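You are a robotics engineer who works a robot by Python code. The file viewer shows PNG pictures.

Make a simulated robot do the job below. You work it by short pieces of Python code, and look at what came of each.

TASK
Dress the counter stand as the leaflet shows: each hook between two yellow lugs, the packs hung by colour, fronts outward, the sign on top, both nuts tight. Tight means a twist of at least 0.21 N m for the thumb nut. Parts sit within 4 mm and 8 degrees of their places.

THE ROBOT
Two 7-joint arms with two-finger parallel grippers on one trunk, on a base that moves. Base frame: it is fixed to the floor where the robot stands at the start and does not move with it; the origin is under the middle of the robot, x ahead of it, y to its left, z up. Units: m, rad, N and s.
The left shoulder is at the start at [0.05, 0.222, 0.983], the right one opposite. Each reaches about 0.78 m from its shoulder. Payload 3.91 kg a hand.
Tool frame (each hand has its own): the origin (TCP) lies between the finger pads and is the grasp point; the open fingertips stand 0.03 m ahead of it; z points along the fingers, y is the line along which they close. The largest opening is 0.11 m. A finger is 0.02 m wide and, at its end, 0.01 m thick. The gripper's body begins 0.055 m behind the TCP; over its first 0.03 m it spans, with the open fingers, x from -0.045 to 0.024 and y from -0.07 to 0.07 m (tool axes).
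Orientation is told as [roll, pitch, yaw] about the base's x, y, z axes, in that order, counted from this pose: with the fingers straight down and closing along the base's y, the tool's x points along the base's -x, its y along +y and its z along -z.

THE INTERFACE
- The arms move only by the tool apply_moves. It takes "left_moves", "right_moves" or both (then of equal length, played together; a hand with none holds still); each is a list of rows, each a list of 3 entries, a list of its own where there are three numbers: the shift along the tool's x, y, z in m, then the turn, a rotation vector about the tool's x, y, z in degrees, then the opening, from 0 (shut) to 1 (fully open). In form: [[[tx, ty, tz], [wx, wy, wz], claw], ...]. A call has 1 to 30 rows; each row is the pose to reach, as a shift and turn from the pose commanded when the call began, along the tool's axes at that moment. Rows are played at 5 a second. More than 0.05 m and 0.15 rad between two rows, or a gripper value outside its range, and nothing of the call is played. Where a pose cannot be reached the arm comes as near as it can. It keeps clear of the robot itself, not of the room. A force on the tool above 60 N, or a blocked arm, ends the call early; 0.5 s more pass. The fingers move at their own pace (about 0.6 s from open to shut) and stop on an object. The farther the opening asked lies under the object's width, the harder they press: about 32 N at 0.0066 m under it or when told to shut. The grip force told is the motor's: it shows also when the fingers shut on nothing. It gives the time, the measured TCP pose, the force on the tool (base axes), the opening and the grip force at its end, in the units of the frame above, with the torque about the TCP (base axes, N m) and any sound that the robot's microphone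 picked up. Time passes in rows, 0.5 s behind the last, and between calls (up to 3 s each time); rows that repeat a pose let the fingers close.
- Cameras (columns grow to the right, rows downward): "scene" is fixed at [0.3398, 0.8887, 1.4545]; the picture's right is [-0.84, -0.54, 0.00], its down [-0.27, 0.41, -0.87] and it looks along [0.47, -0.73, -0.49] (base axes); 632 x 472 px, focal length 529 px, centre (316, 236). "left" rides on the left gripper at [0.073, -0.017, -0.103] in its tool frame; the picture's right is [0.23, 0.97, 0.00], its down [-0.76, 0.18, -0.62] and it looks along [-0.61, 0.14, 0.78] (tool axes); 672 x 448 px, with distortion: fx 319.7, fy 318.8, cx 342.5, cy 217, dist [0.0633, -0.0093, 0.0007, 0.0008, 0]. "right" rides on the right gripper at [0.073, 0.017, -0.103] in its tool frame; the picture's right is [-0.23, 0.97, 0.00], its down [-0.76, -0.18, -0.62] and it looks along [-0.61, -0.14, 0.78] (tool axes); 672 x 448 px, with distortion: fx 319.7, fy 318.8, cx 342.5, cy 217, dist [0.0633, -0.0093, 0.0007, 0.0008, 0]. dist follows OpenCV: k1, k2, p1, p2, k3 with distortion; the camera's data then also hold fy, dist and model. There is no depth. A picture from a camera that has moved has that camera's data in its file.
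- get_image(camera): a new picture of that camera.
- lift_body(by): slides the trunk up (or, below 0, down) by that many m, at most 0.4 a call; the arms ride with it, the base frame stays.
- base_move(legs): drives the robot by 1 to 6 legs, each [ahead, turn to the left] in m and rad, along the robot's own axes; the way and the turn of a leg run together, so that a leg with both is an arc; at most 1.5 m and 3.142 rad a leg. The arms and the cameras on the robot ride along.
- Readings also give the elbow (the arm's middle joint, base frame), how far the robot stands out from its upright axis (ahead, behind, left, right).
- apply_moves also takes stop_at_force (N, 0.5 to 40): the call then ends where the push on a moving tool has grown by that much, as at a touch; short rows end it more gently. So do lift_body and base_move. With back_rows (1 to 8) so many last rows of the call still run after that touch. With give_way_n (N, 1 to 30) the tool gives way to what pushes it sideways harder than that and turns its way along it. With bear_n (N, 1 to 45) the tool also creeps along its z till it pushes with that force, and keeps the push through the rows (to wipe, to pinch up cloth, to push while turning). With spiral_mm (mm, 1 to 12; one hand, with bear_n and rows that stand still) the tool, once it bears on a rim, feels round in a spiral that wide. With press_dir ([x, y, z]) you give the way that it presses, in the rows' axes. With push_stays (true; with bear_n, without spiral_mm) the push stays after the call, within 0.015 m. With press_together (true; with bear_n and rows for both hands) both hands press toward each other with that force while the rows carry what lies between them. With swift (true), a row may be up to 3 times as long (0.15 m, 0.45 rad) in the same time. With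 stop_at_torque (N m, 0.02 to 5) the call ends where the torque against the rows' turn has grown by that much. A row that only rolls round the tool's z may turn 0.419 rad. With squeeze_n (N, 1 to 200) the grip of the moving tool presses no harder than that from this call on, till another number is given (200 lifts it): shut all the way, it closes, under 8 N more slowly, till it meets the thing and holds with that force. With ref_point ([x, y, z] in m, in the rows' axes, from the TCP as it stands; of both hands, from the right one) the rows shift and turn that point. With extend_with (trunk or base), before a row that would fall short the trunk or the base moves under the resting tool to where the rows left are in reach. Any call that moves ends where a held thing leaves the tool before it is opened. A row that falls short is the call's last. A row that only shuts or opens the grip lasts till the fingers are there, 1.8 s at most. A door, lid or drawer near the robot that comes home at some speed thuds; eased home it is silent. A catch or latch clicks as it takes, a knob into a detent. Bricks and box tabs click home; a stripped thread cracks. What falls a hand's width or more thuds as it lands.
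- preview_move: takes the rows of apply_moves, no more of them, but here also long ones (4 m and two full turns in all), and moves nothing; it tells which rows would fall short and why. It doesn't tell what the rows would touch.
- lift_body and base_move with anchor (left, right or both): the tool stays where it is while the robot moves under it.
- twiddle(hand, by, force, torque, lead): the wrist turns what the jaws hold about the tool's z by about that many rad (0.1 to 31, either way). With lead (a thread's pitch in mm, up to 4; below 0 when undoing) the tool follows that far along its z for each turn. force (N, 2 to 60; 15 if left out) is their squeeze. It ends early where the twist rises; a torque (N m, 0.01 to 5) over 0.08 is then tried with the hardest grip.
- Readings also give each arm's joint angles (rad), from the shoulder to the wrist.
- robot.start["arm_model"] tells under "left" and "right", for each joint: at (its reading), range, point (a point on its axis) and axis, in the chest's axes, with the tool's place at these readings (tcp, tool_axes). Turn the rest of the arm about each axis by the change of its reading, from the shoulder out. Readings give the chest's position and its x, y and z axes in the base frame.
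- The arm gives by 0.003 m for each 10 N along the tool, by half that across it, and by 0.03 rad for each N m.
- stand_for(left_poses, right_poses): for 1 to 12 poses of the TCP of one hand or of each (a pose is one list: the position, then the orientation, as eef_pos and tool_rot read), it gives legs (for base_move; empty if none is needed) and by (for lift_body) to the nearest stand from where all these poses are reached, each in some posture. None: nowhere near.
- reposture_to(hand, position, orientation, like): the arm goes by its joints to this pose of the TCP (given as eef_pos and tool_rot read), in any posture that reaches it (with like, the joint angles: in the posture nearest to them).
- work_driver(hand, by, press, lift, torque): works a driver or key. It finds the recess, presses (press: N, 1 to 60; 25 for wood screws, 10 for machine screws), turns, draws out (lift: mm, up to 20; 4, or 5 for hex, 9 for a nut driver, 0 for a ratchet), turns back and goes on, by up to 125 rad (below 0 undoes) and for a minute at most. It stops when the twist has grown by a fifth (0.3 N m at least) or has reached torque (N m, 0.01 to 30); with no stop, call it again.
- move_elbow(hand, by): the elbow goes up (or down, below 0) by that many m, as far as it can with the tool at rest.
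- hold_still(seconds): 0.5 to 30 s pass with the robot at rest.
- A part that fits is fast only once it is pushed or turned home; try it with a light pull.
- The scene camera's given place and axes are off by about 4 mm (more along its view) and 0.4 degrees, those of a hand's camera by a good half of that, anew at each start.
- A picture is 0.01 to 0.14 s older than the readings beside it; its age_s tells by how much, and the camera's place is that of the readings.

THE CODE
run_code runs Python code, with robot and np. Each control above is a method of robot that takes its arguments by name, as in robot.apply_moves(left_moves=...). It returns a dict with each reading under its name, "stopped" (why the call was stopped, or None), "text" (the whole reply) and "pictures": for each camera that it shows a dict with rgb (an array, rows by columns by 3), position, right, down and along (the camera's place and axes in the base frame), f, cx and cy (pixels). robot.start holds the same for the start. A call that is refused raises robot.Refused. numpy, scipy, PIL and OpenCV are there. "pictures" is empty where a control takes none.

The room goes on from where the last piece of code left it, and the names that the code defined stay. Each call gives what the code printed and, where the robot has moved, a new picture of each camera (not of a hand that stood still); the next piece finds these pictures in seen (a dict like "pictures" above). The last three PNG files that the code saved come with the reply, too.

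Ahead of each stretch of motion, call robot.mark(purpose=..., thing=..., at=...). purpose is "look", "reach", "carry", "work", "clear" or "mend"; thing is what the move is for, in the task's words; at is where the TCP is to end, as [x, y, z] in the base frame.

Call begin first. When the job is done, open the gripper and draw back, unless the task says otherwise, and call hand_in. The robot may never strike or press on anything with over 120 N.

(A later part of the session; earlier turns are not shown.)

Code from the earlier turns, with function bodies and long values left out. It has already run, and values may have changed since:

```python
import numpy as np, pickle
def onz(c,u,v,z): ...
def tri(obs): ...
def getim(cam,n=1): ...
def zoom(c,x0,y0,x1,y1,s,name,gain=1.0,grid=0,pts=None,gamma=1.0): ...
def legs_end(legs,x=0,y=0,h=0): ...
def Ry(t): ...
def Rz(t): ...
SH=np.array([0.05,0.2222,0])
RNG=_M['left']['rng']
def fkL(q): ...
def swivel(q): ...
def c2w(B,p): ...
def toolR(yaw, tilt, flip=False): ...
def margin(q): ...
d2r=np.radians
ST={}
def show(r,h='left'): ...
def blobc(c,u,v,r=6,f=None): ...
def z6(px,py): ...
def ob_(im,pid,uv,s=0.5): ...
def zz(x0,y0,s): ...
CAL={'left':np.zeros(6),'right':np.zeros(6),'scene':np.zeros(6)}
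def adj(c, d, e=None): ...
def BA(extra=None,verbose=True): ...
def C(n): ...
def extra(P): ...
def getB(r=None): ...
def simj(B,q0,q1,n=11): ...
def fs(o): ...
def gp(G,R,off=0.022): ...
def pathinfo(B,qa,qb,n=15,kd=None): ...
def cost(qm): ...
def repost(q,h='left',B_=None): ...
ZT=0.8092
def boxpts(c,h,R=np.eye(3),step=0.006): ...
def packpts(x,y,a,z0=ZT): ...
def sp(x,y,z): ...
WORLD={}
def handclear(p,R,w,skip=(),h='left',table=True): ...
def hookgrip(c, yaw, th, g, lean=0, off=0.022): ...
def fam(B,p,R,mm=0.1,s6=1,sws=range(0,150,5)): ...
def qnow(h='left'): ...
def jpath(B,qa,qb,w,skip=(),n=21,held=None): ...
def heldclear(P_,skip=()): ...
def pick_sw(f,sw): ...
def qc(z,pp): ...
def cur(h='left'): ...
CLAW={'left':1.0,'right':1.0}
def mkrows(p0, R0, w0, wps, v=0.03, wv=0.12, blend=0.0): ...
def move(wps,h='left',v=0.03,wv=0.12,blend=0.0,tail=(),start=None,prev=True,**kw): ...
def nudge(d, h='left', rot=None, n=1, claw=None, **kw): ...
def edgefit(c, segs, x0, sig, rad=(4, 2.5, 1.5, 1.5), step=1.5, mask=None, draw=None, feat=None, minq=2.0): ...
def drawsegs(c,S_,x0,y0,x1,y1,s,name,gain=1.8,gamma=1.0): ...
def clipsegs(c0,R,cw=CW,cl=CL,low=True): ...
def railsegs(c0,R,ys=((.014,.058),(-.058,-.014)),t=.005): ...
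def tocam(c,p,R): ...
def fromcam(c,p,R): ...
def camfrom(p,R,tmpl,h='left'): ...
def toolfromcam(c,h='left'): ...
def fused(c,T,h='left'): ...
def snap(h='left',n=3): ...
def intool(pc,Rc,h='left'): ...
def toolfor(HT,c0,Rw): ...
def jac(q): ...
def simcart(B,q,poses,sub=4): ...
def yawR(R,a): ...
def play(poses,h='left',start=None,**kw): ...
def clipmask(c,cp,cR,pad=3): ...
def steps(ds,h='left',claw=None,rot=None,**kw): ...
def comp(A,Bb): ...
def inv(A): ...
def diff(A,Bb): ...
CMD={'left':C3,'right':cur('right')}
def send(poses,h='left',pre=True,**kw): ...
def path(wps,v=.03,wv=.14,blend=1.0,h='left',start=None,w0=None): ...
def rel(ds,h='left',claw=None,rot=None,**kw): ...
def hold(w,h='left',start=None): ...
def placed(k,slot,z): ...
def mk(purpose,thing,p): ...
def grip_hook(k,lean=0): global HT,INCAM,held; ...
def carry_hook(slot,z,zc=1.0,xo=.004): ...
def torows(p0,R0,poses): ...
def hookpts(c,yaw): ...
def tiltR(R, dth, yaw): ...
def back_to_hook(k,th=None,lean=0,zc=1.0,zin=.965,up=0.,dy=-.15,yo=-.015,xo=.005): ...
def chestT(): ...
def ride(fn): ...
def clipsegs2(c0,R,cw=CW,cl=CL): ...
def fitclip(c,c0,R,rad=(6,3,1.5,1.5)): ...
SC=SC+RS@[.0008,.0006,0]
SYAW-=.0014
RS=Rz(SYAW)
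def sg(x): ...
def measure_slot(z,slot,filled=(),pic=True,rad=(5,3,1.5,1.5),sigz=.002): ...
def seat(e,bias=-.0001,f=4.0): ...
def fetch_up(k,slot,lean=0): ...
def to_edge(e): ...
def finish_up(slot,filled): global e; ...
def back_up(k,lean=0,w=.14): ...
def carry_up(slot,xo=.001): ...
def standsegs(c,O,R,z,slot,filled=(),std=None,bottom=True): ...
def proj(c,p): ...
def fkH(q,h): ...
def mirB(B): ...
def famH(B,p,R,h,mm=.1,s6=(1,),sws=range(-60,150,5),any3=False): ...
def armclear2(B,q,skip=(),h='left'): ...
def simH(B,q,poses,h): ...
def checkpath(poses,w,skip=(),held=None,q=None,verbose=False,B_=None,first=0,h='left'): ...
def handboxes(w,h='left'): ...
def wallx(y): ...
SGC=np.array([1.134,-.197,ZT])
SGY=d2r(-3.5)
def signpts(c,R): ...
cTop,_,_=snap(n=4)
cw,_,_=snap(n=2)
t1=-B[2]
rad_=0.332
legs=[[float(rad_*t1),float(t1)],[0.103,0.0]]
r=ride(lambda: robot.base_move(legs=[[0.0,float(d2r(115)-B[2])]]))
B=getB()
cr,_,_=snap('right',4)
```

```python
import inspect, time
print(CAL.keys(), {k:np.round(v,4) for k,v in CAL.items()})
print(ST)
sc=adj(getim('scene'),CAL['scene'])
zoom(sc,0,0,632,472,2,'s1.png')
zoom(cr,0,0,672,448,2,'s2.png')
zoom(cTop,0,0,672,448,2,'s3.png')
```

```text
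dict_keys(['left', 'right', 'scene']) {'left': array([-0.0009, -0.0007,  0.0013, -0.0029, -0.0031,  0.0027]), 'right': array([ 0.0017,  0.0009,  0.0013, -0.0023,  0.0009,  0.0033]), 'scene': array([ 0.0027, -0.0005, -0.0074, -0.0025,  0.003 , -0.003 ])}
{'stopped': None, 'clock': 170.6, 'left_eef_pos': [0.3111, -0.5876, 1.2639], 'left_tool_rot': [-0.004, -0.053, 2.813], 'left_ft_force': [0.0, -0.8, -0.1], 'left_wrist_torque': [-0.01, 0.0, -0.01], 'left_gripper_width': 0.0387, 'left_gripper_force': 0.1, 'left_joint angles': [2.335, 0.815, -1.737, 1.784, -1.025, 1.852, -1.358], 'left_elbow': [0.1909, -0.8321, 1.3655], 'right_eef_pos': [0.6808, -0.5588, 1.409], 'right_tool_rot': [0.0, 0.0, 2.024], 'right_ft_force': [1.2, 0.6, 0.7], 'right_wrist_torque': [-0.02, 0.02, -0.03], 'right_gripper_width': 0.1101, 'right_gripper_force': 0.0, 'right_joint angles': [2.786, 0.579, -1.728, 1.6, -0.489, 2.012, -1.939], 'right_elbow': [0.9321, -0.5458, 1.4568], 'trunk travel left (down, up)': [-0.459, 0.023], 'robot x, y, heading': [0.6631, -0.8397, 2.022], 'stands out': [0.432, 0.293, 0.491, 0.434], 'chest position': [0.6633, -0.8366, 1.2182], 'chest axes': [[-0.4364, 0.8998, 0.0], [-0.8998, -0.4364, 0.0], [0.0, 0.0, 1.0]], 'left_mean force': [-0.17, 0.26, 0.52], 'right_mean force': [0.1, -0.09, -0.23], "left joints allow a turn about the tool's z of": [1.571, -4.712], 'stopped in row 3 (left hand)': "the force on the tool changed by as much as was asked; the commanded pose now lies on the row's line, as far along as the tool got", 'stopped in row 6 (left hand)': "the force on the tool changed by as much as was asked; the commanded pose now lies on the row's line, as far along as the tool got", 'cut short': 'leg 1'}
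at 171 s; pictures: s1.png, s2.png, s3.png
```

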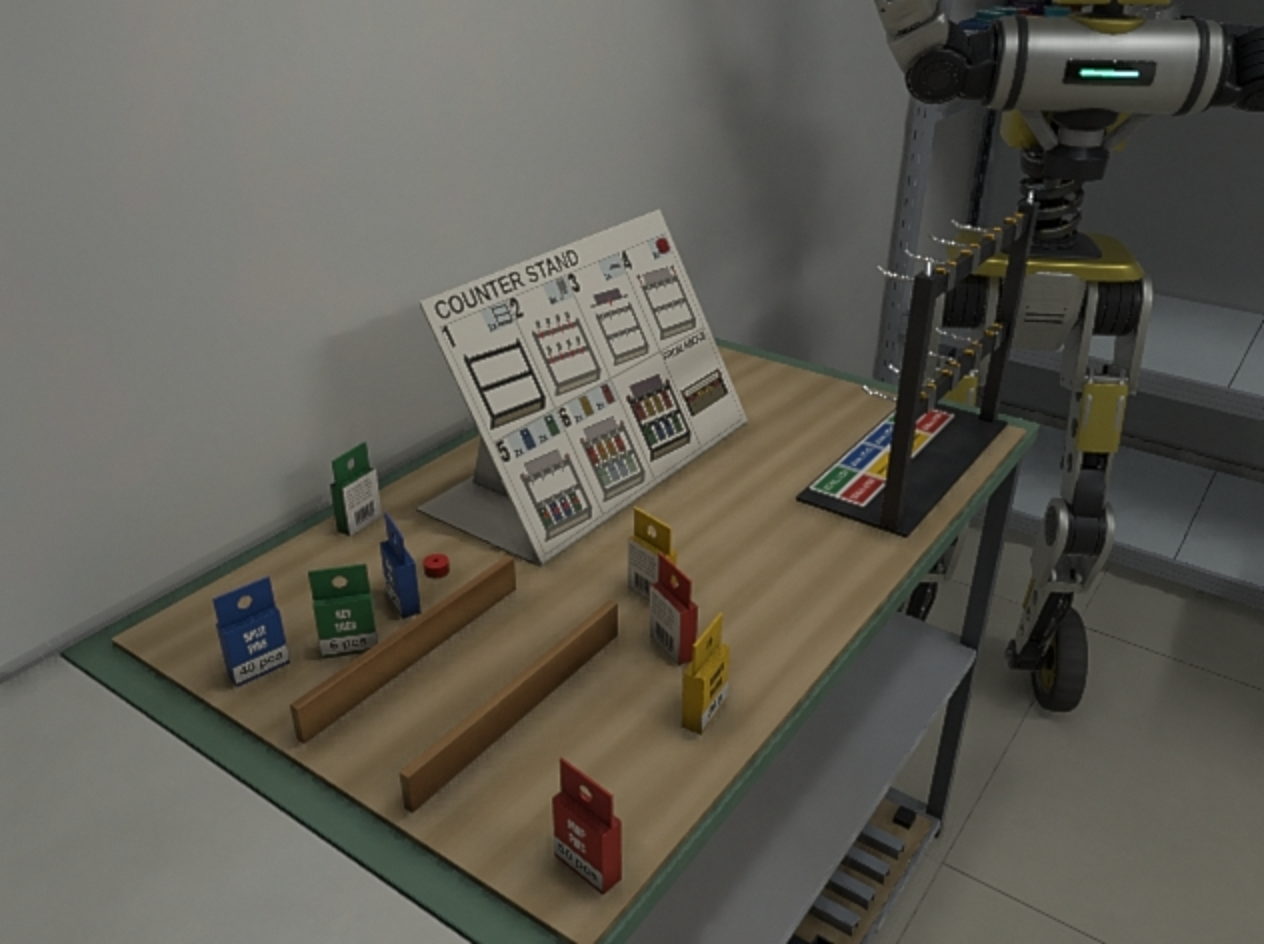

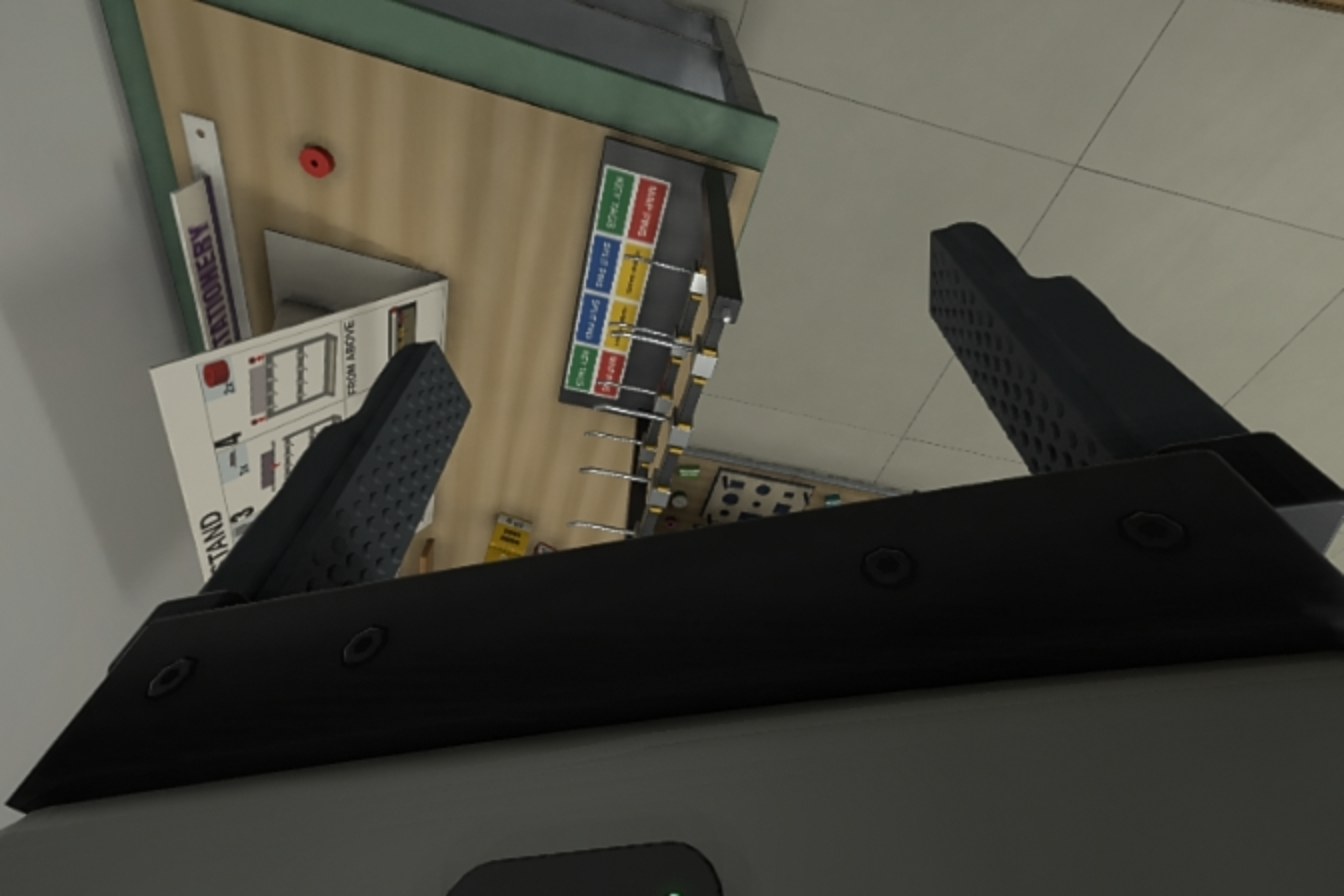

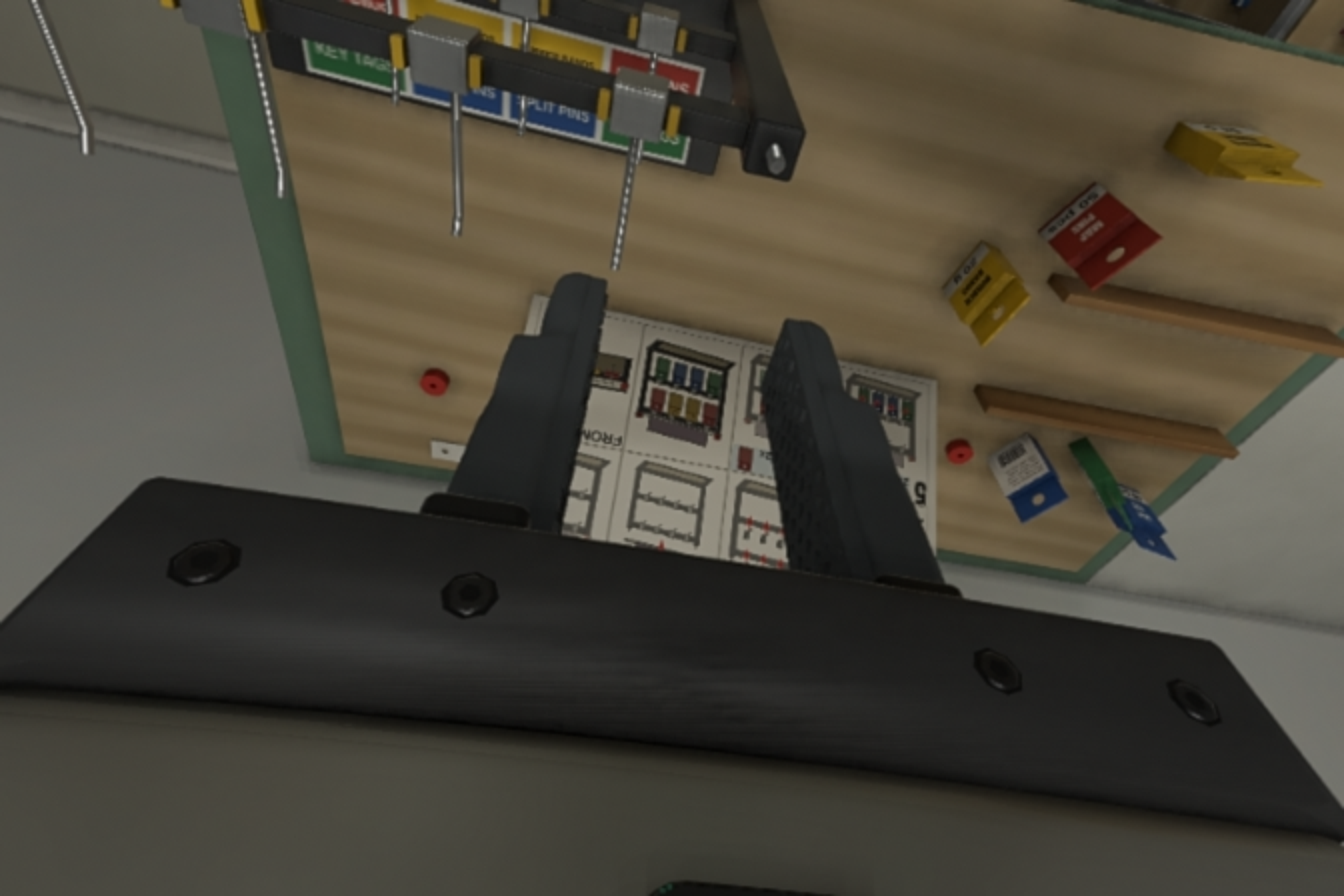

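```python
z1=zz(50,30,7); z2=zz(270,50,5.5); z3=zz(150,170,12)
print(cr['position'],cur('right'))
for n,u,z in [('hole',(351,257),ZT+.003),('c1',(282,184),ZT+.003),('c2',(401,217),ZT+.003),('foot',(372,405),ZT+.003),('inner',(533,970),ZT+.003),('top1',(252,466),ZT+.066),('top2',(380,1015),ZT+.066),('nut2',(750,362),.825),('leaf',(171,1081),1.08),('te1',(57,0),ZT),('te2',(320,1025),ZT)]:
    print(n,np.round(onz(cr,*z1(*u),z),4))
print('stud',np.round(onz(cr,*z2(514,604),1.122),4), sp(0,-.16,1.122))
for u in [(180,176),(360,228),(214,822),(67,795)]:
    p=onz(cr,*z2(*u),ZT+.0085); print(np.round(p,4), np.round(RS.T@(p-SC),4))
print(tri([(cr,*z1(351,257)),(cTop,*z3(869,668))]))
print(tri([(cr,*z1(750,362)),(cTop,*z3(797,275))]))
print(onz(cTop,*z3(869,668),ZT+.003),onz(cTop,*z3(797,275),.825))
print(SC,np.degrees(SYAW),SGC,np.degrees(SGY))
cl,_,_=snap('left',3)
zoom(cl,0,0,672,448,2,'s1.png')
```

```text
[ 0.6952 -0.6312  1.5112] (array([ 0.6808, -0.5588,  1.409 ]), array([[ 0.4378, -0.899 ,  0.    ],
       [-0.899 , -0.4378,  0.    ],
       [ 0.    ,  0.    , -1.    ]]))
hole [ 1.1219 -0.3547  0.8122]
c1 [ 1.1349 -0.3703  0.8122]
c2 [ 1.1062 -0.3691  0.8122]
foot [ 1.1263 -0.3127  0.8122]
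inner [ 1.1195 -0.1209  0.8122]
top1 [ 1.1216 -0.3166  0.8752]
top2 [ 1.13   -0.1386  0.8752]
nut2 [ 1.0139 -0.3566  0.825 ]
leaf [ 1.0363 -0.2692  1.08  ]
te1 [ 1.18   -0.4028  0.8092]
te2 [ 1.1957 -0.0785  0.8092]
stud [ 0.6209 -0.432   1.122 ] [ 0.6214 -0.4327  1.122 ]
[ 0.7311 -0.4214  0.8177] [ 0.109  -0.1436  0.8177]
[ 0.6617 -0.418   0.8177] [ 0.0395 -0.1435  0.8177]
[ 0.6736 -0.1308  0.8177] [0.038  0.144  0.8177]
[ 0.7442 -0.1312  0.8177] [0.1086 0.1469 0.8177]
(array([ 1.1197, -0.356 ,  0.8139]), [array([ 0.6, -0.2]), array([0.1, 0.4])])
(array([ 1.0131, -0.3571,  0.8249]), [array([ 0.5, -0.2]), array([0.1, 0.4])])
[ 1.12   -0.3568  0.8122] [ 1.0118 -0.3572  0.825 ]
[ 0.6289 -0.2729  0.    ] -2.677971505203141 [ 1.134  -0.197   0.8092] -3.5
at 171 s; pictures: s1.png
```

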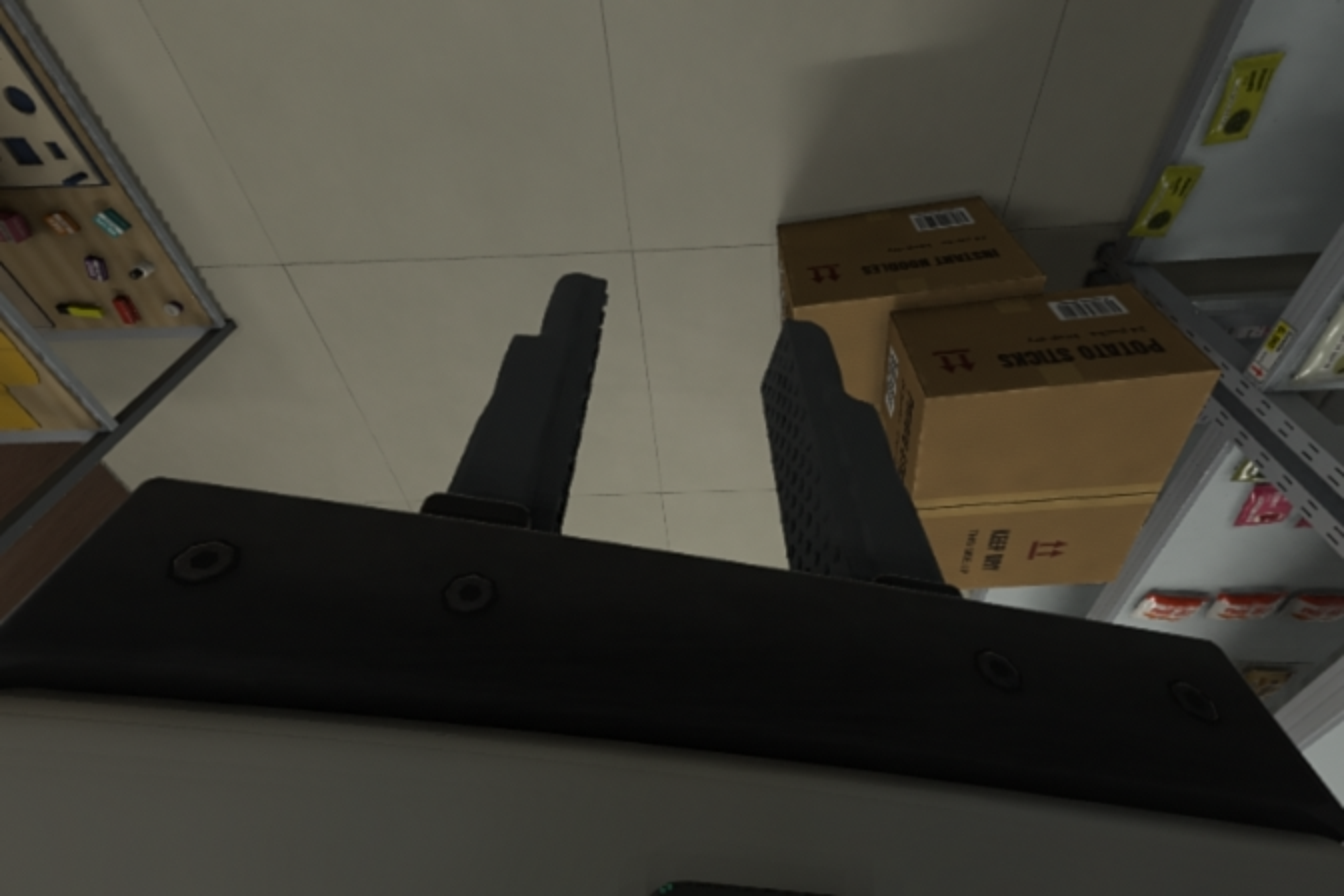

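```python
sc=adj(getim('scene',4),CAL['scene'])
zs=zz(0,0,2)
print('leaf top right',tri([(cr,*z1(171,1081)),(sc,*zs(659,210))]))
print('leaf top left', onz(sc,*zs(421,302),1.08))
L=WORLD['leaf']; m=L[:,2]>1.07; print(L[m].min(0),L[m].max(0))
W_=WORLD['wall']; print(W_.min(0),W_.max(0))
B=getB(); print(B)
f=fkL(qnow('right')); print('upper',np.linalg.norm(f[2]-SH),'fore',np.linalg.norm(f[3]-f[2]),'hand',np.linalg.norm(f[0]-f[3]))
SGY=d2r(-2.8)
for y in(-.25,-.23,-.21,-.197,-.18):
    for z in (.86,1.0,1.2):
        p=np.array([1.121+(y+.356)*.049,y,z]); F=famH(B,p,toolR(np.pi/2+SGY,0,True),'right',mm=.05)
        print(y,z,[(s,round(margin(q),2),round(q[3],2),np.round(c2w(B,fkH(q,'right')[2])[0],2)) for s,q,_ in F[::4]])
zoom(cTop,365,55,410,100,14,'s1.png',gain=1.8)
zoom(cr,345,140,385,180,14,'s2.png',gain=1.8)
zoom(cr,80,45,130,115,12,'s3.png',gain=1.3)
```

```text
leaf top right (array([ 1.04  , -0.2651,  1.075 ]), [array([ 0.1, -0. ]), array([-0., -0.])])
leaf top left [1.0568 0.1623 1.08  ]
[ 1.0386 -0.265   1.0721] [1.071  0.1553 1.08  ]
[ 1.169 -1.1    0.8  ] [1.2367 0.592  1.496 ]
(0.6633, -0.8366, np.float64(2.02236938846341), 1.2182)
upper 0.29837106092917254 fore 0.2885938495533125 hand 0.18999999999999997
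-0.25 0.86 [(40, np.float64(0.08), np.float64(0.81), np.float64(1.05)), (60, np.float64(0.77), np.float64(0.81), np.float64(1.06)), (80, np.float64(0.77), np.float64(0.81), np.float64(1.07)), (100, np.float64(0.65), np.float64(0.81), np.float64(1.06))]
-0.25 1.0 [(80, np.float64(0.16), np.float64(1.03), np.float64(1.09)), (100, np.float64(0.4), np.float64(1.03), np.float64(1.09))]
-0.25 1.2 [(95, np.float64(0.11), np.float64(0.8), np.float64(1.07))]
-0.23 0.86 [(35, np.float64(0.13), np.float64(0.61), np.float64(1.03)), (55, np.float64(0.57), np.float64(0.61), np.float64(1.04)), (75, np.float64(0.57), np.float64(0.61), np.float64(1.05)), (95, np.float64(0.57), np.float64(0.61), np.float64(1.04)), (115, np.float64(0.57), np.float64(0.61), np.float64(1.04))]
-0.23 1.0 [(70, np.float64(0.11), np.float64(0.89), np.float64(1.07)), (90, np.float64(0.48), np.float64(0.89), np.float64(1.08)), (110, np.float64(0.33), np.float64(0.89), np.float64(1.07))]
-0.23 1.2 [(85, np.float64(0.14), np.float64(0.59), np.float64(1.04)), (105, np.float64(0.07), np.float64(0.59), np.float64(1.04))]
-0.21 0.86 []
-0.21 1.0 [(60, np.float64(0.09), np.float64(0.7), np.float64(1.05)), (80, np.float64(0.54), np.float64(0.7), np.float64(1.06)), (100, np.float64(0.42), np.float64(0.7), np.float64(1.06)), (120, np.float64(0.31), np.float64(0.7), np.float64(1.05)), (140, np.float64(0.21), np.float64(0.7), np.float64(1.03))]
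-0.21 1.2 []
-0.197 0.86 []
-0.197 1.0 [(55, np.float64(0.14), np.float64(0.53), np.float64(1.03)), (75, np.float64(0.5), np.float64(0.53), np.float64(1.04)), (95, np.float64(0.46), np.float64(0.53), np.float64(1.04)), (115, np.float64(0.37), np.float64(0.53), np.float64(1.03)), (135, np.float64(0.29), np.float64(0.53), np.float64(1.02))]
-0.197 1.2 []
-0.18 0.86 []
-0.18 1.0 []
-0.18 1.2 []
at 171 s; pictures: s1.png, s2.png, s3.png
```

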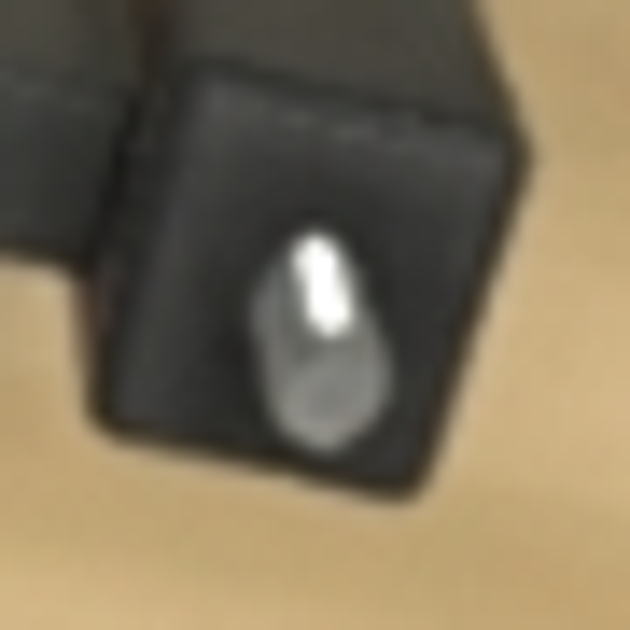

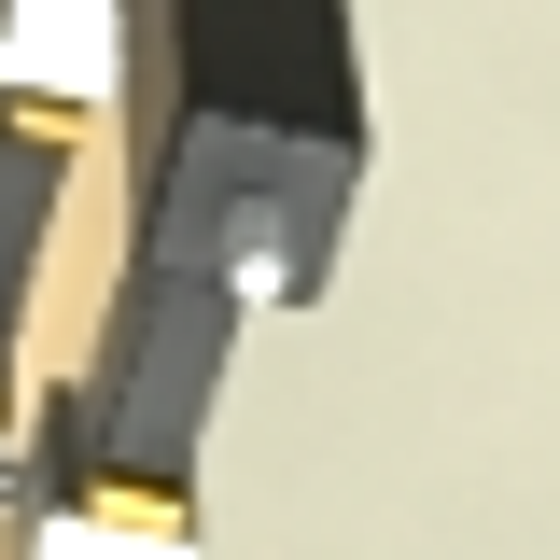

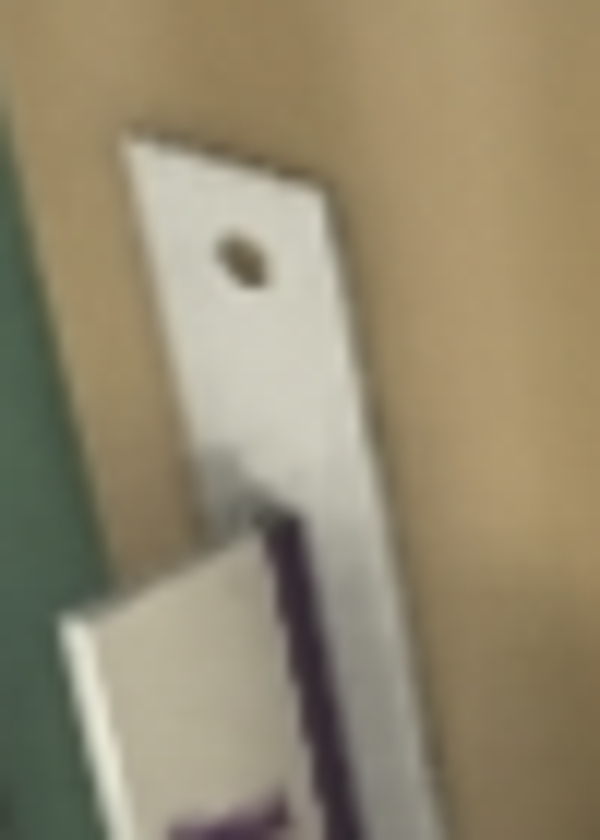

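```python
SGY=d2r(-2.8); RG=Rz(SGY); SGC=np.array([1.1212,-0.356,ZT])+RG@[0,.16,0]; WORLD['sign']=signpts(SGC,RG); print(SGC)
print(CMD['right'],cur('right'),CLAW)
Rp=toolR(np.pi/2+SGY,0,True)
R0=CMD['right'][1]
def yawR(a): return toolR(d2r(a),0)
print(np.round(R0,2),np.round(yawR(116),2),np.round(Rp,2),np.round(yawR(-92.8),2))
g=SGC+RG@[0,-.04,0]
for name,wps in dict(
  a=[((0.93,-0.40,1.27),yawR(40),.6),((1.09,-0.285,1.15),yawR(-60),.3),((g[0]-.008,g[1]-.01,1.07),Rp,.25),((g[0]-.006,g[1],.98),Rp,.25)],
  b=[((0.90,-0.38,1.25),yawR(30),.6),((1.06,-0.27,1.17),yawR(-60),.3),((g[0]-.008,g[1],1.09),Rp,.25),((g[0]-.006,g[1],.98),Rp,.25)],
  ).items():
    P_=path(wps,v=.04,wv=.14,h='right'); print(name); qs=checkpath(P_,None,h='right',verbose=(name=='b'))
```

```text
[ 1.129  -0.1962  0.8092]
(array([ 0.679 , -0.5586,  1.4105]), array([[ 0.4367, -0.8996, -0.0007],
       [-0.8996, -0.4367, -0.0001],
       [-0.0002,  0.0006, -1.    ]])) (array([ 0.6808, -0.5588,  1.409 ]), array([[ 0.4378, -0.899 ,  0.    ],
       [-0.899 , -0.4378,  0.    ],
       [ 0.    ,  0.    , -1.    ]])) {'left': 0.35, 'right': 1.0}
[[ 0.44 -0.9  -0.  ]
 [-0.9  -0.44 -0.  ]
 [-0.    0.   -1.  ]] [[ 0.44 -0.9   0.  ]
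 [-0.9  -0.44  0.  ]
 [ 0.    0.   -1.  ]] [[ 0.05  1.    0.  ]
 [ 1.   -0.05  0.  ]
 [ 0.    0.   -1.  ]] [[ 0.05  1.    0.  ]
 [ 1.   -0.05  0.  ]
 [ 0.    0.   -1.  ]]
a
rows 29 hand (0.0195, 'leaf', 'housing', 27) arm (0.0174, 'wall', 'elbow', 21) held (9,) margin 0.00 short 0.054 end sw 67 [ 2.17  1.4  -2.56  0.95 -1.25  1.31 -0.04]
b
0 [ 0.699 -0.542  1.396] [ 2.79  0.66 -1.77  1.67 -0.52  2.   -1.85] sw66 (0.2693, 'frame', 'tip+') (0.1655, 'wall', 'elbow') (9,)
1 [ 0.72  -0.526  1.381] [ 2.81  0.74 -1.83  1.73 -0.56  2.   -1.76] sw71 (0.2481, 'frame', 'tip+') (0.1446, 'wall', 'elbow') (9,)
2 [ 0.74  -0.509  1.366] [ 2.82  0.82 -1.88  1.79 -0.6   2.   -1.68] sw76 (0.2307, 'frame', 'tip+') (0.1252, 'wall', 'elbow') (9,)
3 [ 0.761 -0.492  1.351] [ 2.83  0.9  -1.94  1.83 -0.65  2.   -1.6 ] sw81 (0.2189, 'frame', 'tip+') (0.1076, 'wall', 'elbow') (9,)
4 [ 0.781 -0.476  1.336] [ 2.86  0.97 -2.02  1.86 -0.71  2.01 -1.53] sw84 (0.2136, 'frame', 'tip+') (0.0909, 'wall', 'elbow') (9,)
5 [ 0.802 -0.459  1.321] [ 2.91  1.04 -2.11  1.88 -0.77  2.01 -1.47] sw87 (0.2114, 'frame', 'tip+') (0.0759, 'wall', 'elbow') (9,)
6 [ 0.822 -0.443  1.306] [ 2.96  1.1  -2.21  1.89 -0.83  2.01 -1.41] sw90 (0.2062, 'Ha3', 'tip+') (0.0629, 'wall', 'elbow') (9,)
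7 [ 0.843 -0.426  1.292] [ 2.97  1.16 -2.28  1.89 -0.91  2.01 -1.34] sw92 (0.2004, 'Ha3', 'tip+') (0.0537, 'wall', 'elbow') (9,)
8 [ 0.863 -0.41   1.277] [ 2.97  1.21 -2.33  1.87 -0.99  2.01 -1.28] sw94 (0.2013, 'Ha3', 'tip+') (0.0467, 'wall', 'elbow') (9,)
9 [ 0.884 -0.393  1.262] [ 2.97  1.26 -2.38  1.84 -1.07  2.01 -1.22] sw96 (0.2088, 'Ha3', 'tip+') (0.0408, 'wall', 'elbow') (9,)
10 [ 0.902 -0.379  1.25 ] [ 2.97  1.3  -2.42  1.81 -1.14  2.01 -1.16] sw98 (0.2181, 'Ha2', 'tip+') (0.0368, 'wall', 'elbow') (9,)
11 [ 0.917 -0.368  1.241] [ 2.97  1.32 -2.45  1.77 -1.2   2.01 -1.09] sw98 (0.195, 'leaf', 'tip+') (0.0342, 'wall', 'elbow') (9,)
12 [ 0.931 -0.359  1.234] [ 2.97  1.34 -2.47  1.73 -1.24  2.01 -1.01] sw99 (0.1742, 'leaf', 'tip+') (0.0321, 'wall', 'elbow') (9,)
13 [ 0.945 -0.349  1.227] [ 2.97  1.36 -2.49  1.68 -1.29  2.01 -0.94] sw100 (0.1546, 'leaf', 'tip+') (0.0304, 'wall', 'elbow') (9,)
14 [ 0.959 -0.339  1.22 ] [ 2.97  1.38 -2.51  1.64 -1.33  2.01 -0.86] sw101 (0.1364, 'leaf', 'tip+') (0.0287, 'wall', 'elbow') (9,)
15 [ 0.974 -0.329  1.213] [ 2.97  1.4  -2.52  1.59 -1.38  2.01 -0.79] sw102 (0.1199, 'leaf', 'tip+') (0.0272, 'wall', 'elbow') (9,)
16 [ 0.988 -0.32   1.206] [ 2.97  1.42 -2.53  1.54 -1.42  2.01 -0.71] sw103 (0.1053, 'leaf', 'tip+') (0.0257, 'wall', 'elbow') (9,)
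17 [ 1.002 -0.31   1.199] [ 2.97  1.44 -2.54  1.5  -1.46  2.01 -0.64] sw104 (0.093, 'leaf', 'tip+') (0.0244, 'wall', 'elbow') (9,)
18 [ 1.016 -0.3    1.192] [ 2.97  1.46 -2.54  1.45 -1.5   2.01 -0.56] sw105 (0.083, 'leaf', 'tip+') (0.0232, 'wall', 'elbow') (9,)
19 [ 1.03  -0.29   1.185] [ 2.96  1.47 -2.55  1.41 -1.54  2.   -0.48] sw105 (0.0749, 'leaf', 'tip+') (0.0225, 'wall', 'elbow') (9,)
20 [ 1.044 -0.281  1.178] [ 2.94  1.46 -2.56  1.34 -1.54  1.96 -0.41] sw103 (0.0685, 'leaf', 'tip+') (0.024, 'wall', 'elbow') (9,)
21 [ 1.059 -0.271  1.168] [ 2.89  1.45 -2.56  1.27 -1.55  1.91 -0.34] sw101 (0.0582, 'leaf', 'tip-') (0.0259, 'wall', 'elbow') (9,)
22 [ 1.073 -0.263  1.152] [ 2.83  1.44 -2.56  1.2  -1.55  1.86 -0.26] sw99 (0.0425, 'leaf', 'tip-') (0.0274, 'wall', 'elbow') (9,)
23 [ 1.087 -0.254  1.133] [ 2.76  1.44 -2.56  1.14 -1.54  1.8  -0.18] sw96 (0.0283, 'leaf', 'tip-') (0.0289, 'wall', 'elbow') (9,)
24 [ 1.101 -0.246  1.114] [ 2.67  1.42 -2.56  1.06 -1.5   1.72 -0.1 ] sw91 (0.0313, 'leaf', 'tip-') (0.0322, 'wall', 'elbow') (9,)
25 [ 1.113 -0.24   1.091] [ 2.57  1.41 -2.56  1.   -1.45  1.64 -0.04] sw86 (0.0337, 'wall', 'housing') (0.0359, 'wall', 'elbow') (9,)
26 [ 1.119 -0.236  1.059] [ 2.46  1.41 -2.56  0.97 -1.41  1.55 -0.01] sw81 (0.0287, 'wall', 'housing') (0.0365, 'wall', 'fore') (9,)
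27 [ 1.12  -0.236  1.02 ] [ 2.33  1.42 -2.56  0.97 -1.35  1.43 -0.02] sw75 (0.0194, 'leaf', 'housing') (0.0352, 'wall', 'fore') (9,)
28 [ 1.121 -0.236  0.98 ] [ 2.17  1.4  -2.56  0.95 -1.25  1.31 -0.04] sw67 (0.0201, 'leaf', 'housing') (0.0345, 'wall', 'fore') (9,)
rows 29 hand (0.0194, 'leaf', 'housing', 27) arm (0.0225, 'wall', 'elbow', 19) held (9,) margin 0.00 short 0.018 end sw 67 [ 2.17  1.4  -2.56  0.95 -1.25  1.31 -0.04]
at 171 s; pictures: none, as the robot has not moved
```

```python
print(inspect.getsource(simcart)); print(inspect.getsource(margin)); 
try: print(LO,HI)
except Exception as e: print(e)
t=time.time()
for name,wps in dict(
  c=[((0.84,-0.42,1.17),yawR(45),.6),((1.05,-0.335,1.07),yawR(-50),.3),((g[0]-.014,-.29,1.0),Rp,.25),((g[0]-.006,g[1],.97),Rp,.25)],
  d=[((0.80,-0.40,1.2),yawR(45),.6),((0.95,-0.36,1.08),yawR(-20),.3),((1.09,-0.32,1.0),yawR(-80),.3),((g[0]-.006,g[1],.97),Rp,.25)],
  e=[((0.78,-0.36,1.25),yawR(45),.6),((0.90,-0.33,1.12),yawR(-20),.3),((1.07,-0.34,1.0),yawR(-80),.3),((g[0]-.012,-.29,.98),Rp,.25),((g[0]-.006,g[1],.97),Rp,.25)],
  ).items():
    P_=path(wps,v=.04,wv=.14,h='right'); print(name); qs=checkpath(P_,None,h='right',verbose=(name=='d'))
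print(time.time()-t)
```

```text
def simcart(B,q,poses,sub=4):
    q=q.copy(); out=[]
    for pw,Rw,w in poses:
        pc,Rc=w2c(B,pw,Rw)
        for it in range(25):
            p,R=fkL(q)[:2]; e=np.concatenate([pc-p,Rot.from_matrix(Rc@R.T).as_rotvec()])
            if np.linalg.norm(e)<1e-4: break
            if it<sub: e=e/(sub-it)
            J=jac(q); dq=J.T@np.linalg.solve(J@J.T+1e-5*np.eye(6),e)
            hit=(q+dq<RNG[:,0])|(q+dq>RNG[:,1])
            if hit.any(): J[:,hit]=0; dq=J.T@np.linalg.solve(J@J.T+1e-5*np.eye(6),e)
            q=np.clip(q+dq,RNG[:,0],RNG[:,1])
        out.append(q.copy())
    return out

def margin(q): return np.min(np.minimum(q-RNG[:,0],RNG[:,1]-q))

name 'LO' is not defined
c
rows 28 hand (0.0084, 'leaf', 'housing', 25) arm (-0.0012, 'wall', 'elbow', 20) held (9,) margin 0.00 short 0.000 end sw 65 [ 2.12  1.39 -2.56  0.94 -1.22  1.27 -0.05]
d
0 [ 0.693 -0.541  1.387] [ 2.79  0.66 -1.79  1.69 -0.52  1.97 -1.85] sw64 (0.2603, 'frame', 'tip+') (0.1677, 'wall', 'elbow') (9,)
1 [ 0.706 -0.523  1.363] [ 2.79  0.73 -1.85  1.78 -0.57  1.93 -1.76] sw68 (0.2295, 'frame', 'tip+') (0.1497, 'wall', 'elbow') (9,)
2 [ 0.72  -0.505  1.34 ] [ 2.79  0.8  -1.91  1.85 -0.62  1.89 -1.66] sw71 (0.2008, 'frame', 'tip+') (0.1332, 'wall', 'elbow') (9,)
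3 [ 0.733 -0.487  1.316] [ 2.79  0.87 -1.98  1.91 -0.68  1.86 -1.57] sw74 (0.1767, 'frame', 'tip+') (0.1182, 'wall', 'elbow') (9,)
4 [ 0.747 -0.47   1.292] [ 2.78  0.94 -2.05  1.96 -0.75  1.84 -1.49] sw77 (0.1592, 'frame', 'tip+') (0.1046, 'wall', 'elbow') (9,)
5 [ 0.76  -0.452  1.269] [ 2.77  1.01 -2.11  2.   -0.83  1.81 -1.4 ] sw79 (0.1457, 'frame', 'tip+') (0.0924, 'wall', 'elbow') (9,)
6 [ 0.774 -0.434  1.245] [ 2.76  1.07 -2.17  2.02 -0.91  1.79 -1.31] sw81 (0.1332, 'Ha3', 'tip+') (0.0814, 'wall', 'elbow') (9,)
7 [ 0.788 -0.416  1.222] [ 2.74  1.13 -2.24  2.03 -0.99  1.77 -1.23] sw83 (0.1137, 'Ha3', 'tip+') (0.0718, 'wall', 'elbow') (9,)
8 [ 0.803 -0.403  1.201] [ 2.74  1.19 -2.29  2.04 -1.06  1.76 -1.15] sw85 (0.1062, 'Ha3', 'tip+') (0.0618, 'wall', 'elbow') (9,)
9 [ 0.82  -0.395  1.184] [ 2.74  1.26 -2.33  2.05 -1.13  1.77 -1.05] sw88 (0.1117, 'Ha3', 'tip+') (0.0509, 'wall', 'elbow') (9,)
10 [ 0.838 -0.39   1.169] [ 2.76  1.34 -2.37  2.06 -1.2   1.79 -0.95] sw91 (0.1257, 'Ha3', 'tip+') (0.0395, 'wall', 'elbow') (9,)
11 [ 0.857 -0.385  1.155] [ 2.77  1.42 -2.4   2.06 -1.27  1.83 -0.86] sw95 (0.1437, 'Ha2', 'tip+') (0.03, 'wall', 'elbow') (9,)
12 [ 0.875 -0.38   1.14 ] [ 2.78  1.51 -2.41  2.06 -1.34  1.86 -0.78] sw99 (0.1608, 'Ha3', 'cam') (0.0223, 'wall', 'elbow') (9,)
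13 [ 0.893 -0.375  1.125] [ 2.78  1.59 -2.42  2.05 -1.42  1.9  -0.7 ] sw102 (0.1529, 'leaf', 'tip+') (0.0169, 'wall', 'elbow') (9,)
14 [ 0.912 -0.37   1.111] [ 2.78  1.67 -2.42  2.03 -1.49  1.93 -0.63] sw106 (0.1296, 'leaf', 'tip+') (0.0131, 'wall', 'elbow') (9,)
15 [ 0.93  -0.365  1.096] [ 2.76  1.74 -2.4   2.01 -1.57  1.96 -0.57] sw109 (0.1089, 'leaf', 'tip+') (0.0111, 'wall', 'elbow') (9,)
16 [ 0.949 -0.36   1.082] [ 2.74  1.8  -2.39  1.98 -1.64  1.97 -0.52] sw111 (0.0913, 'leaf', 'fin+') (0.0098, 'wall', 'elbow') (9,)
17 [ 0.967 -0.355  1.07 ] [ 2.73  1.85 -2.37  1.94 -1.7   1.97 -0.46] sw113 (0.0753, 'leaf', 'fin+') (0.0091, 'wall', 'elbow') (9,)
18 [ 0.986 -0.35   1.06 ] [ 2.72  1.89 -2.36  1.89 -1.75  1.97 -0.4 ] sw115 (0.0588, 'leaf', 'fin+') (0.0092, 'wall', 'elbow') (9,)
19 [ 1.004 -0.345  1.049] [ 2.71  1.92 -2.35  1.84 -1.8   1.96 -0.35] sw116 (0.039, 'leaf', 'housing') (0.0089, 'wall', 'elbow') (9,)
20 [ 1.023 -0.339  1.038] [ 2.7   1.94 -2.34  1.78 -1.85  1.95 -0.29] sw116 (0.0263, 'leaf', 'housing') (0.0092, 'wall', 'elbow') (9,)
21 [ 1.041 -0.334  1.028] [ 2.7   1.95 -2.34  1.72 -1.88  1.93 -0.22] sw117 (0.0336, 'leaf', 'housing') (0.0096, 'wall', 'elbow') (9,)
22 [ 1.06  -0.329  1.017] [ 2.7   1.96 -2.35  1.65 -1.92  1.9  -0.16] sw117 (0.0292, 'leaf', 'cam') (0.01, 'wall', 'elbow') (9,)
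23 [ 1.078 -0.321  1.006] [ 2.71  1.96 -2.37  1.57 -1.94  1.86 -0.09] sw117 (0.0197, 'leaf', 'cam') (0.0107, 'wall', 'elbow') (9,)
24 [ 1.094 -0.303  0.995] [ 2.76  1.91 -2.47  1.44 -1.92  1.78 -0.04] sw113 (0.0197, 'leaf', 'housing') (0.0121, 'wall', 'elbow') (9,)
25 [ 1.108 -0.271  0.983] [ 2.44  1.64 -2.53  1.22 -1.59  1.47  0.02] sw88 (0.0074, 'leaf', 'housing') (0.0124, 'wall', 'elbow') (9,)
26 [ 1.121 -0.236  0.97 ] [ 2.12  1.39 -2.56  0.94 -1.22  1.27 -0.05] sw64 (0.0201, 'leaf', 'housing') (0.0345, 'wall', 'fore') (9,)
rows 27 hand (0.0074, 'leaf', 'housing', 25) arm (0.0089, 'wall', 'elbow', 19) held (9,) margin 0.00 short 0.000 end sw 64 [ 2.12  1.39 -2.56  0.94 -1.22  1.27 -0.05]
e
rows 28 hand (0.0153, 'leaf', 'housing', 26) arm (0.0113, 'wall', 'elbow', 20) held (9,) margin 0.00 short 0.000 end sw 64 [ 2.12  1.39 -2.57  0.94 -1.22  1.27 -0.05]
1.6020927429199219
at 171 s; pictures: none, as the robot has not moved
```

```python
print(RNG); print(robot.start['arm_model']['right'])
def tab(B,p,R,h='right',mm=.02,st=3):
    F=famH(B,np.array(p),R,h,mm=mm,sws=range(-30,160,5))
    for s,q,_ in F[::st]: print('   sw',s,np.round(q,2),'m%.2f'%margin(q),armclear2(B,q,(),h))
print('B pick'); tab(B,SGC+RG@[0,-.105,.052],toolR(np.pi/2+SGY,0))
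print('B place'); tab(B,sp(0,.105,1.162),toolR(np.pi/2+SYAW,0,True))
print('A pick'); tab(B,SGC+RG@[0,-.04,.052],toolR(np.pi/2+SGY,0,True))
print('A place'); tab(B,sp(0,.04,1.162),toolR(np.pi/2+SYAW,0))
print('A place high'); tab(B,sp(0,.04,1.2),toolR(np.pi/2+SYAW,0))
```

```text
[[-1.1519  2.9671]
 [-0.4014  2.5656]
 [-2.5656  2.5656]
 [ 0.0349  2.5133]
 [-2.8623  2.8623]
 [-2.0071  2.0071]
 [-3.002   3.002 ]]
{'at': [2.79165, 0.57893, -1.73678, 1.60117, -0.48625, 2.00992, -1.94534], 'range': [[-1.15192, 2.96706], [-0.40143, 2.56563], [-2.56563, 2.56563], [0.03491, 2.51327], [-2.86234, 2.86234], [-2.00713, 2.00713], [-3.00197, 3.00197]], 'point': [[0.05, -0.1578, 0.0], [0.05, -0.2222, 0.0], [0.0756, -0.2711, 0.0702], [0.1422, -0.3685, 0.243], [0.1787, -0.3014, 0.2983], [0.2435, -0.1365, 0.3818], [0.2435, -0.1365, 0.3268]], 'axis': [[0.0, -1.0, 0.0], [0.9394, 0.0, -0.3428], [0.2869, -0.5471, 0.7864], [-0.8956, 0.1382, 0.4229], [0.3312, 0.8418, 0.4262], [-0.9306, 0.366, 0.0002], [0.0002, 0.001, -1.0]], 'slides': [False, False, False, False, False, False, False], 'tcp': [0.2436, -0.1363, 0.1918], 'tool_axes': [[-1.0, 0.0002, -0.0002], [0.0002, 1.0, 0.001], [0.0002, 0.001, -1.0]]}
B pick
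B place
   sw 40 [ 1.96  0.2  -2.48  0.4  -0.68  1.64  0.55] m0.08 (0.1659, 'frame', 'elbow')
   sw 55 [ 1.92  0.23 -2.22  0.4  -0.93  1.68  0.59] m0.32 (0.1606, 'Ha3', 'elbow')
   sw 70 [ 1.88  0.26 -1.95  0.4  -1.18  1.73  0.62] m0.28 (0.1529, 'Ha3', 'elbow')
   sw 85 [ 1.83  0.27 -1.68  0.4  -1.44  1.78  0.63] m0.23 (0.1438, 'Ha3', 'elbow')
   sw 100 [ 1.77  0.27 -1.41  0.4  -1.69  1.83  0.63] m0.17 (0.1339, 'Ha3', 'elbow')
   sw 115 [ 1.72  0.26 -1.14  0.4  -1.95  1.89  0.62] m0.12 (0.1236, 'Ha3', 'elbow')
   sw 130 [ 1.68  0.23 -0.87  0.4  -2.22  1.93  0.59] m0.08 (0.1138, 'Ha3', 'elbow')
   sw 145 [ 1.64  0.19 -0.61  0.4  -2.49  1.97  0.55] m0.04 (0.1052, 'Ha3', 'elbow')
A pick
   sw 35 [ 1.51  1.2  -2.5   0.68 -0.71  1.   -0.27] m0.06 (0.0197, 'leaf', 'fore')
   sw 50 [ 1.32  1.25 -2.08  0.68 -0.99  1.06 -0.21] m0.49 (0.0227, 'leaf', 'fore')
   sw 65 [ 1.04  1.28 -1.57  0.68 -1.26  1.14 -0.16] m0.65 (0.0248, 'leaf', 'fore')
   sw 80 [ 0.77  1.25 -1.06  0.68 -1.51  1.23 -0.15] m0.65 (0.0262, 'leaf', 'fore')
   sw 95 [ 0.58  1.2  -0.63  0.68 -1.76  1.32 -0.15] m0.65 (0.0267, 'leaf', 'fore')
   sw 110 [ 0.48  1.12 -0.3   0.68 -2.    1.4  -0.18] m0.60 (0.0264, 'leaf', 'fore')
   sw 125 [ 0.45  1.03 -0.02  0.68 -2.24  1.48 -0.23] m0.53 (0.0253, 'leaf', 'fore')
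A place
   sw 40 [ 2.25  0.35 -2.53  1.07 -0.68  1.41 -2.32] m0.04 (0.1994, 'frame', 'fore')
   sw 55 [ 2.15  0.44 -2.26  1.07 -0.92  1.5  -2.23] m0.30 (0.1994, 'frame', 'fore')
   sw 70 [ 2.03  0.51 -1.98  1.07 -1.14  1.62 -2.16] m0.39 (0.1979, 'frame', 'fore')
   sw 85 [ 1.88  0.54 -1.68  1.07 -1.36  1.75 -2.12] m0.26 (0.1896, 'Ha3', 'elbow')
   sw 100 [ 1.73  0.54 -1.37  1.07 -1.58  1.88 -2.1 ] m0.13 (0.1601, 'Ha3', 'elbow')
A place high
   sw 40 [ 2.28  0.32 -2.52  0.98 -0.66  1.51 -2.35] m0.05 (0.2374, 'frame', 'fore')
   sw 55 [ 2.19  0.41 -2.25  0.98 -0.89  1.59 -2.27] m0.31 (0.2359, 'frame', 'fore')
   sw 70 [ 2.08  0.47 -1.97  0.98 -1.11  1.7  -2.2 ] m0.31 (0.224, 'Ha3', 'elbow')
   sw 85 [ 1.95  0.5  -1.68  0.98 -1.34  1.82 -2.15] m0.19 (0.1991, 'Ha3', 'elbow')
   sw 100 [ 1.81  0.5  -1.38  0.98 -1.56  1.94 -2.14] m0.07 (0.1709, 'Ha3', 'elbow')
at 171 s; pictures: none, as the robot has not moved
```

```python
def wallgap(p): return (1.205+0.04*(p[1]+.2)-p[0])
def leanR(yaw,tilt,az): return Rz(az)@Ry(-tilt)@Rz(-az)@toolR(yaw,0)
def score(P_,q0,w=None,held=None,skip=(),B_=None,first=3,h='right',det=False):
    B_=B_ or getB(); qs=simH(B_,q0,P_,h); ew=hc=ac=oc=9; mm=9; er=0; dq=0; qp=q0
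    for i,((p,R,c_),q) in enumerate(zip(P_,qs)):
        f=fkH(q,h); er=max(er,np.linalg.norm(c2w(B_,f[0])-p)); dq=max(dq,np.abs(q-qp).max()); qp=q
        if i>=first: mm=min(mm,margin(q))
        ew=min(ew,wallgap(c2w(B_,f[2]))-.07)
        if i%2==0 or i>len(P_)-8:
            hc=min(hc,handclear(p,R,c_*.11 if w is None else w,skip,h=h,table=False)[0]); ac=min(ac,armclear2(B_,q,tuple(skip)+('wall',),h)[0])
            if held is not None and i>=first: oc=min(oc,heldclear(held@R.T+p,skip)[0])
    return dict(ew=ew,hc=hc,ac=ac,oc=oc,mm=mm,er=er,dq=dq,n=len(P_),q=qs[-1])
def wps1(x):
    return [(x[0:3],leanR(d2r(x[3]),d2r(x[4]),d2r(80)),.6),(x[5:8],leanR(d2r(x[8]),d2r(x[9]),d2r(65)),.3),(x[10:13],leanR(d2r(-92.8),d2r(x[13]),d2r(87)),.25),(np.array([g[0]-.005,g[1],.97]),Rp,.25)]
def cost1(x):
    s=score(path(wps1(x),v=.04,wv=.14,h='right'),qnow('right'))
    return max(0,.055-s['ew'])*100+max(0,.019-s['hc'])*200+max(0,.019-s['ac'])*200+max(0,.08-s['mm'])*10+s['er']*100+max(0,s['dq']-.2)*3+s['n']*.02,s
def rsearch(cost,x0,sig,T=45,seed=0):
    rng=np.random.default_rng(seed); x=np.array(x0,float); c,s=cost(x); t=time.time(); k=0; sc_=1
    while time.time()-t<T:
        y=x+rng.normal(size=len(x))*sig*(rng.random(len(x))<.4)*rng.choice([.3,1]); c2,s2=cost(y); k+=1
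        if c2<c: x,c,s=y,c2,s2
    print(k,round(c,3),np.round(x,3).tolist(),{a:np.round(b,3) for a,b in s.items()}); return x
x0=[.83,-.27,1.24,30,25, 1.0,-.21,1.17,-50,20, 1.112,-.22,1.09,10]
sig=np.array([.03,.03,.03,15,8]*2+[.005,.02,.02,6])
x1=rsearch(cost1,x0,sig,50)
```

```text
187 1.506 [0.816, -0.283, 1.261, 37.645, 18.969, 1.047, -0.162, 1.221, -80.433, 18.462, 1.119, -0.22, 1.127, -6.6] {'ew': np.float64(0.046), 'hc': np.float64(0.02), 'ac': np.float64(0.063), 'oc': np.int64(9), 'mm': np.float64(0.081), 'er': np.float64(0.0), 'dq': np.float64(0.137), 'n': np.int64(32), 'q': array([ 2.07 ,  1.4  , -2.485,  0.936, -1.245,  1.288, -0.048])}
at 171 s; pictures: none, as the robot has not moved
```

```python
wp=[((0.816,-0.283,1.261),leanR(d2r(38),d2r(19),d2r(80)),.6),((1.03,-0.185,1.21),leanR(d2r(-72),d2r(17),d2r(65)),.3),((1.10,-0.215,1.135),leanR(d2r(-92.8),d2r(3),d2r(87)),.25),((1.112,-.232,1.06),Rp,.25)]
P_=path(wp,v=[.04,.04,.035,.025],wv=.14,h='right'); print(score(P_,qnow('right')))
mk('reach','sign',g+[0,0,.052])
r=send(P_,'right'); show(r,'right')
c1,p1,R1=snap('right',3); print(p1,CMD['right'][0])
zoom(c1,0,0,672,448,2,'s1.png',gain=1.2)
```

```text
{'ew': np.float64(0.042351875809592265), 'hc': 0.0305, 'ac': 0.1344, 'oc': 9, 'mm': np.float64(0.057224313066663424), 'er': np.float64(5.2805942381554126e-05), 'dq': np.float64(0.0954218345989708), 'n': 30, 'q': array([ 2.3997,  1.3992, -2.5084,  0.9688, -1.4011,  1.5474,  0.0057])}
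stop None | pos [1.1109, -0.2343, 1.0582] rot [0.0, 0.007, -1.621] F [0.7, 0.2, 0.3] T [0.01, 0.0, -0.03] w 0.027 0.1 q [2.173, 1.45, -2.176, 0.995, -1.511, 1.595, 0.024] elb [1.0858, -0.5223, 1.2379]
    right joints allow a turn about the tool's z of : [2.967, -2.967]
[ 1.1113 -0.2354  1.0585] [ 1.112 -0.232  1.06 ]
at 177 s; pictures: scene, right, s1.png
```

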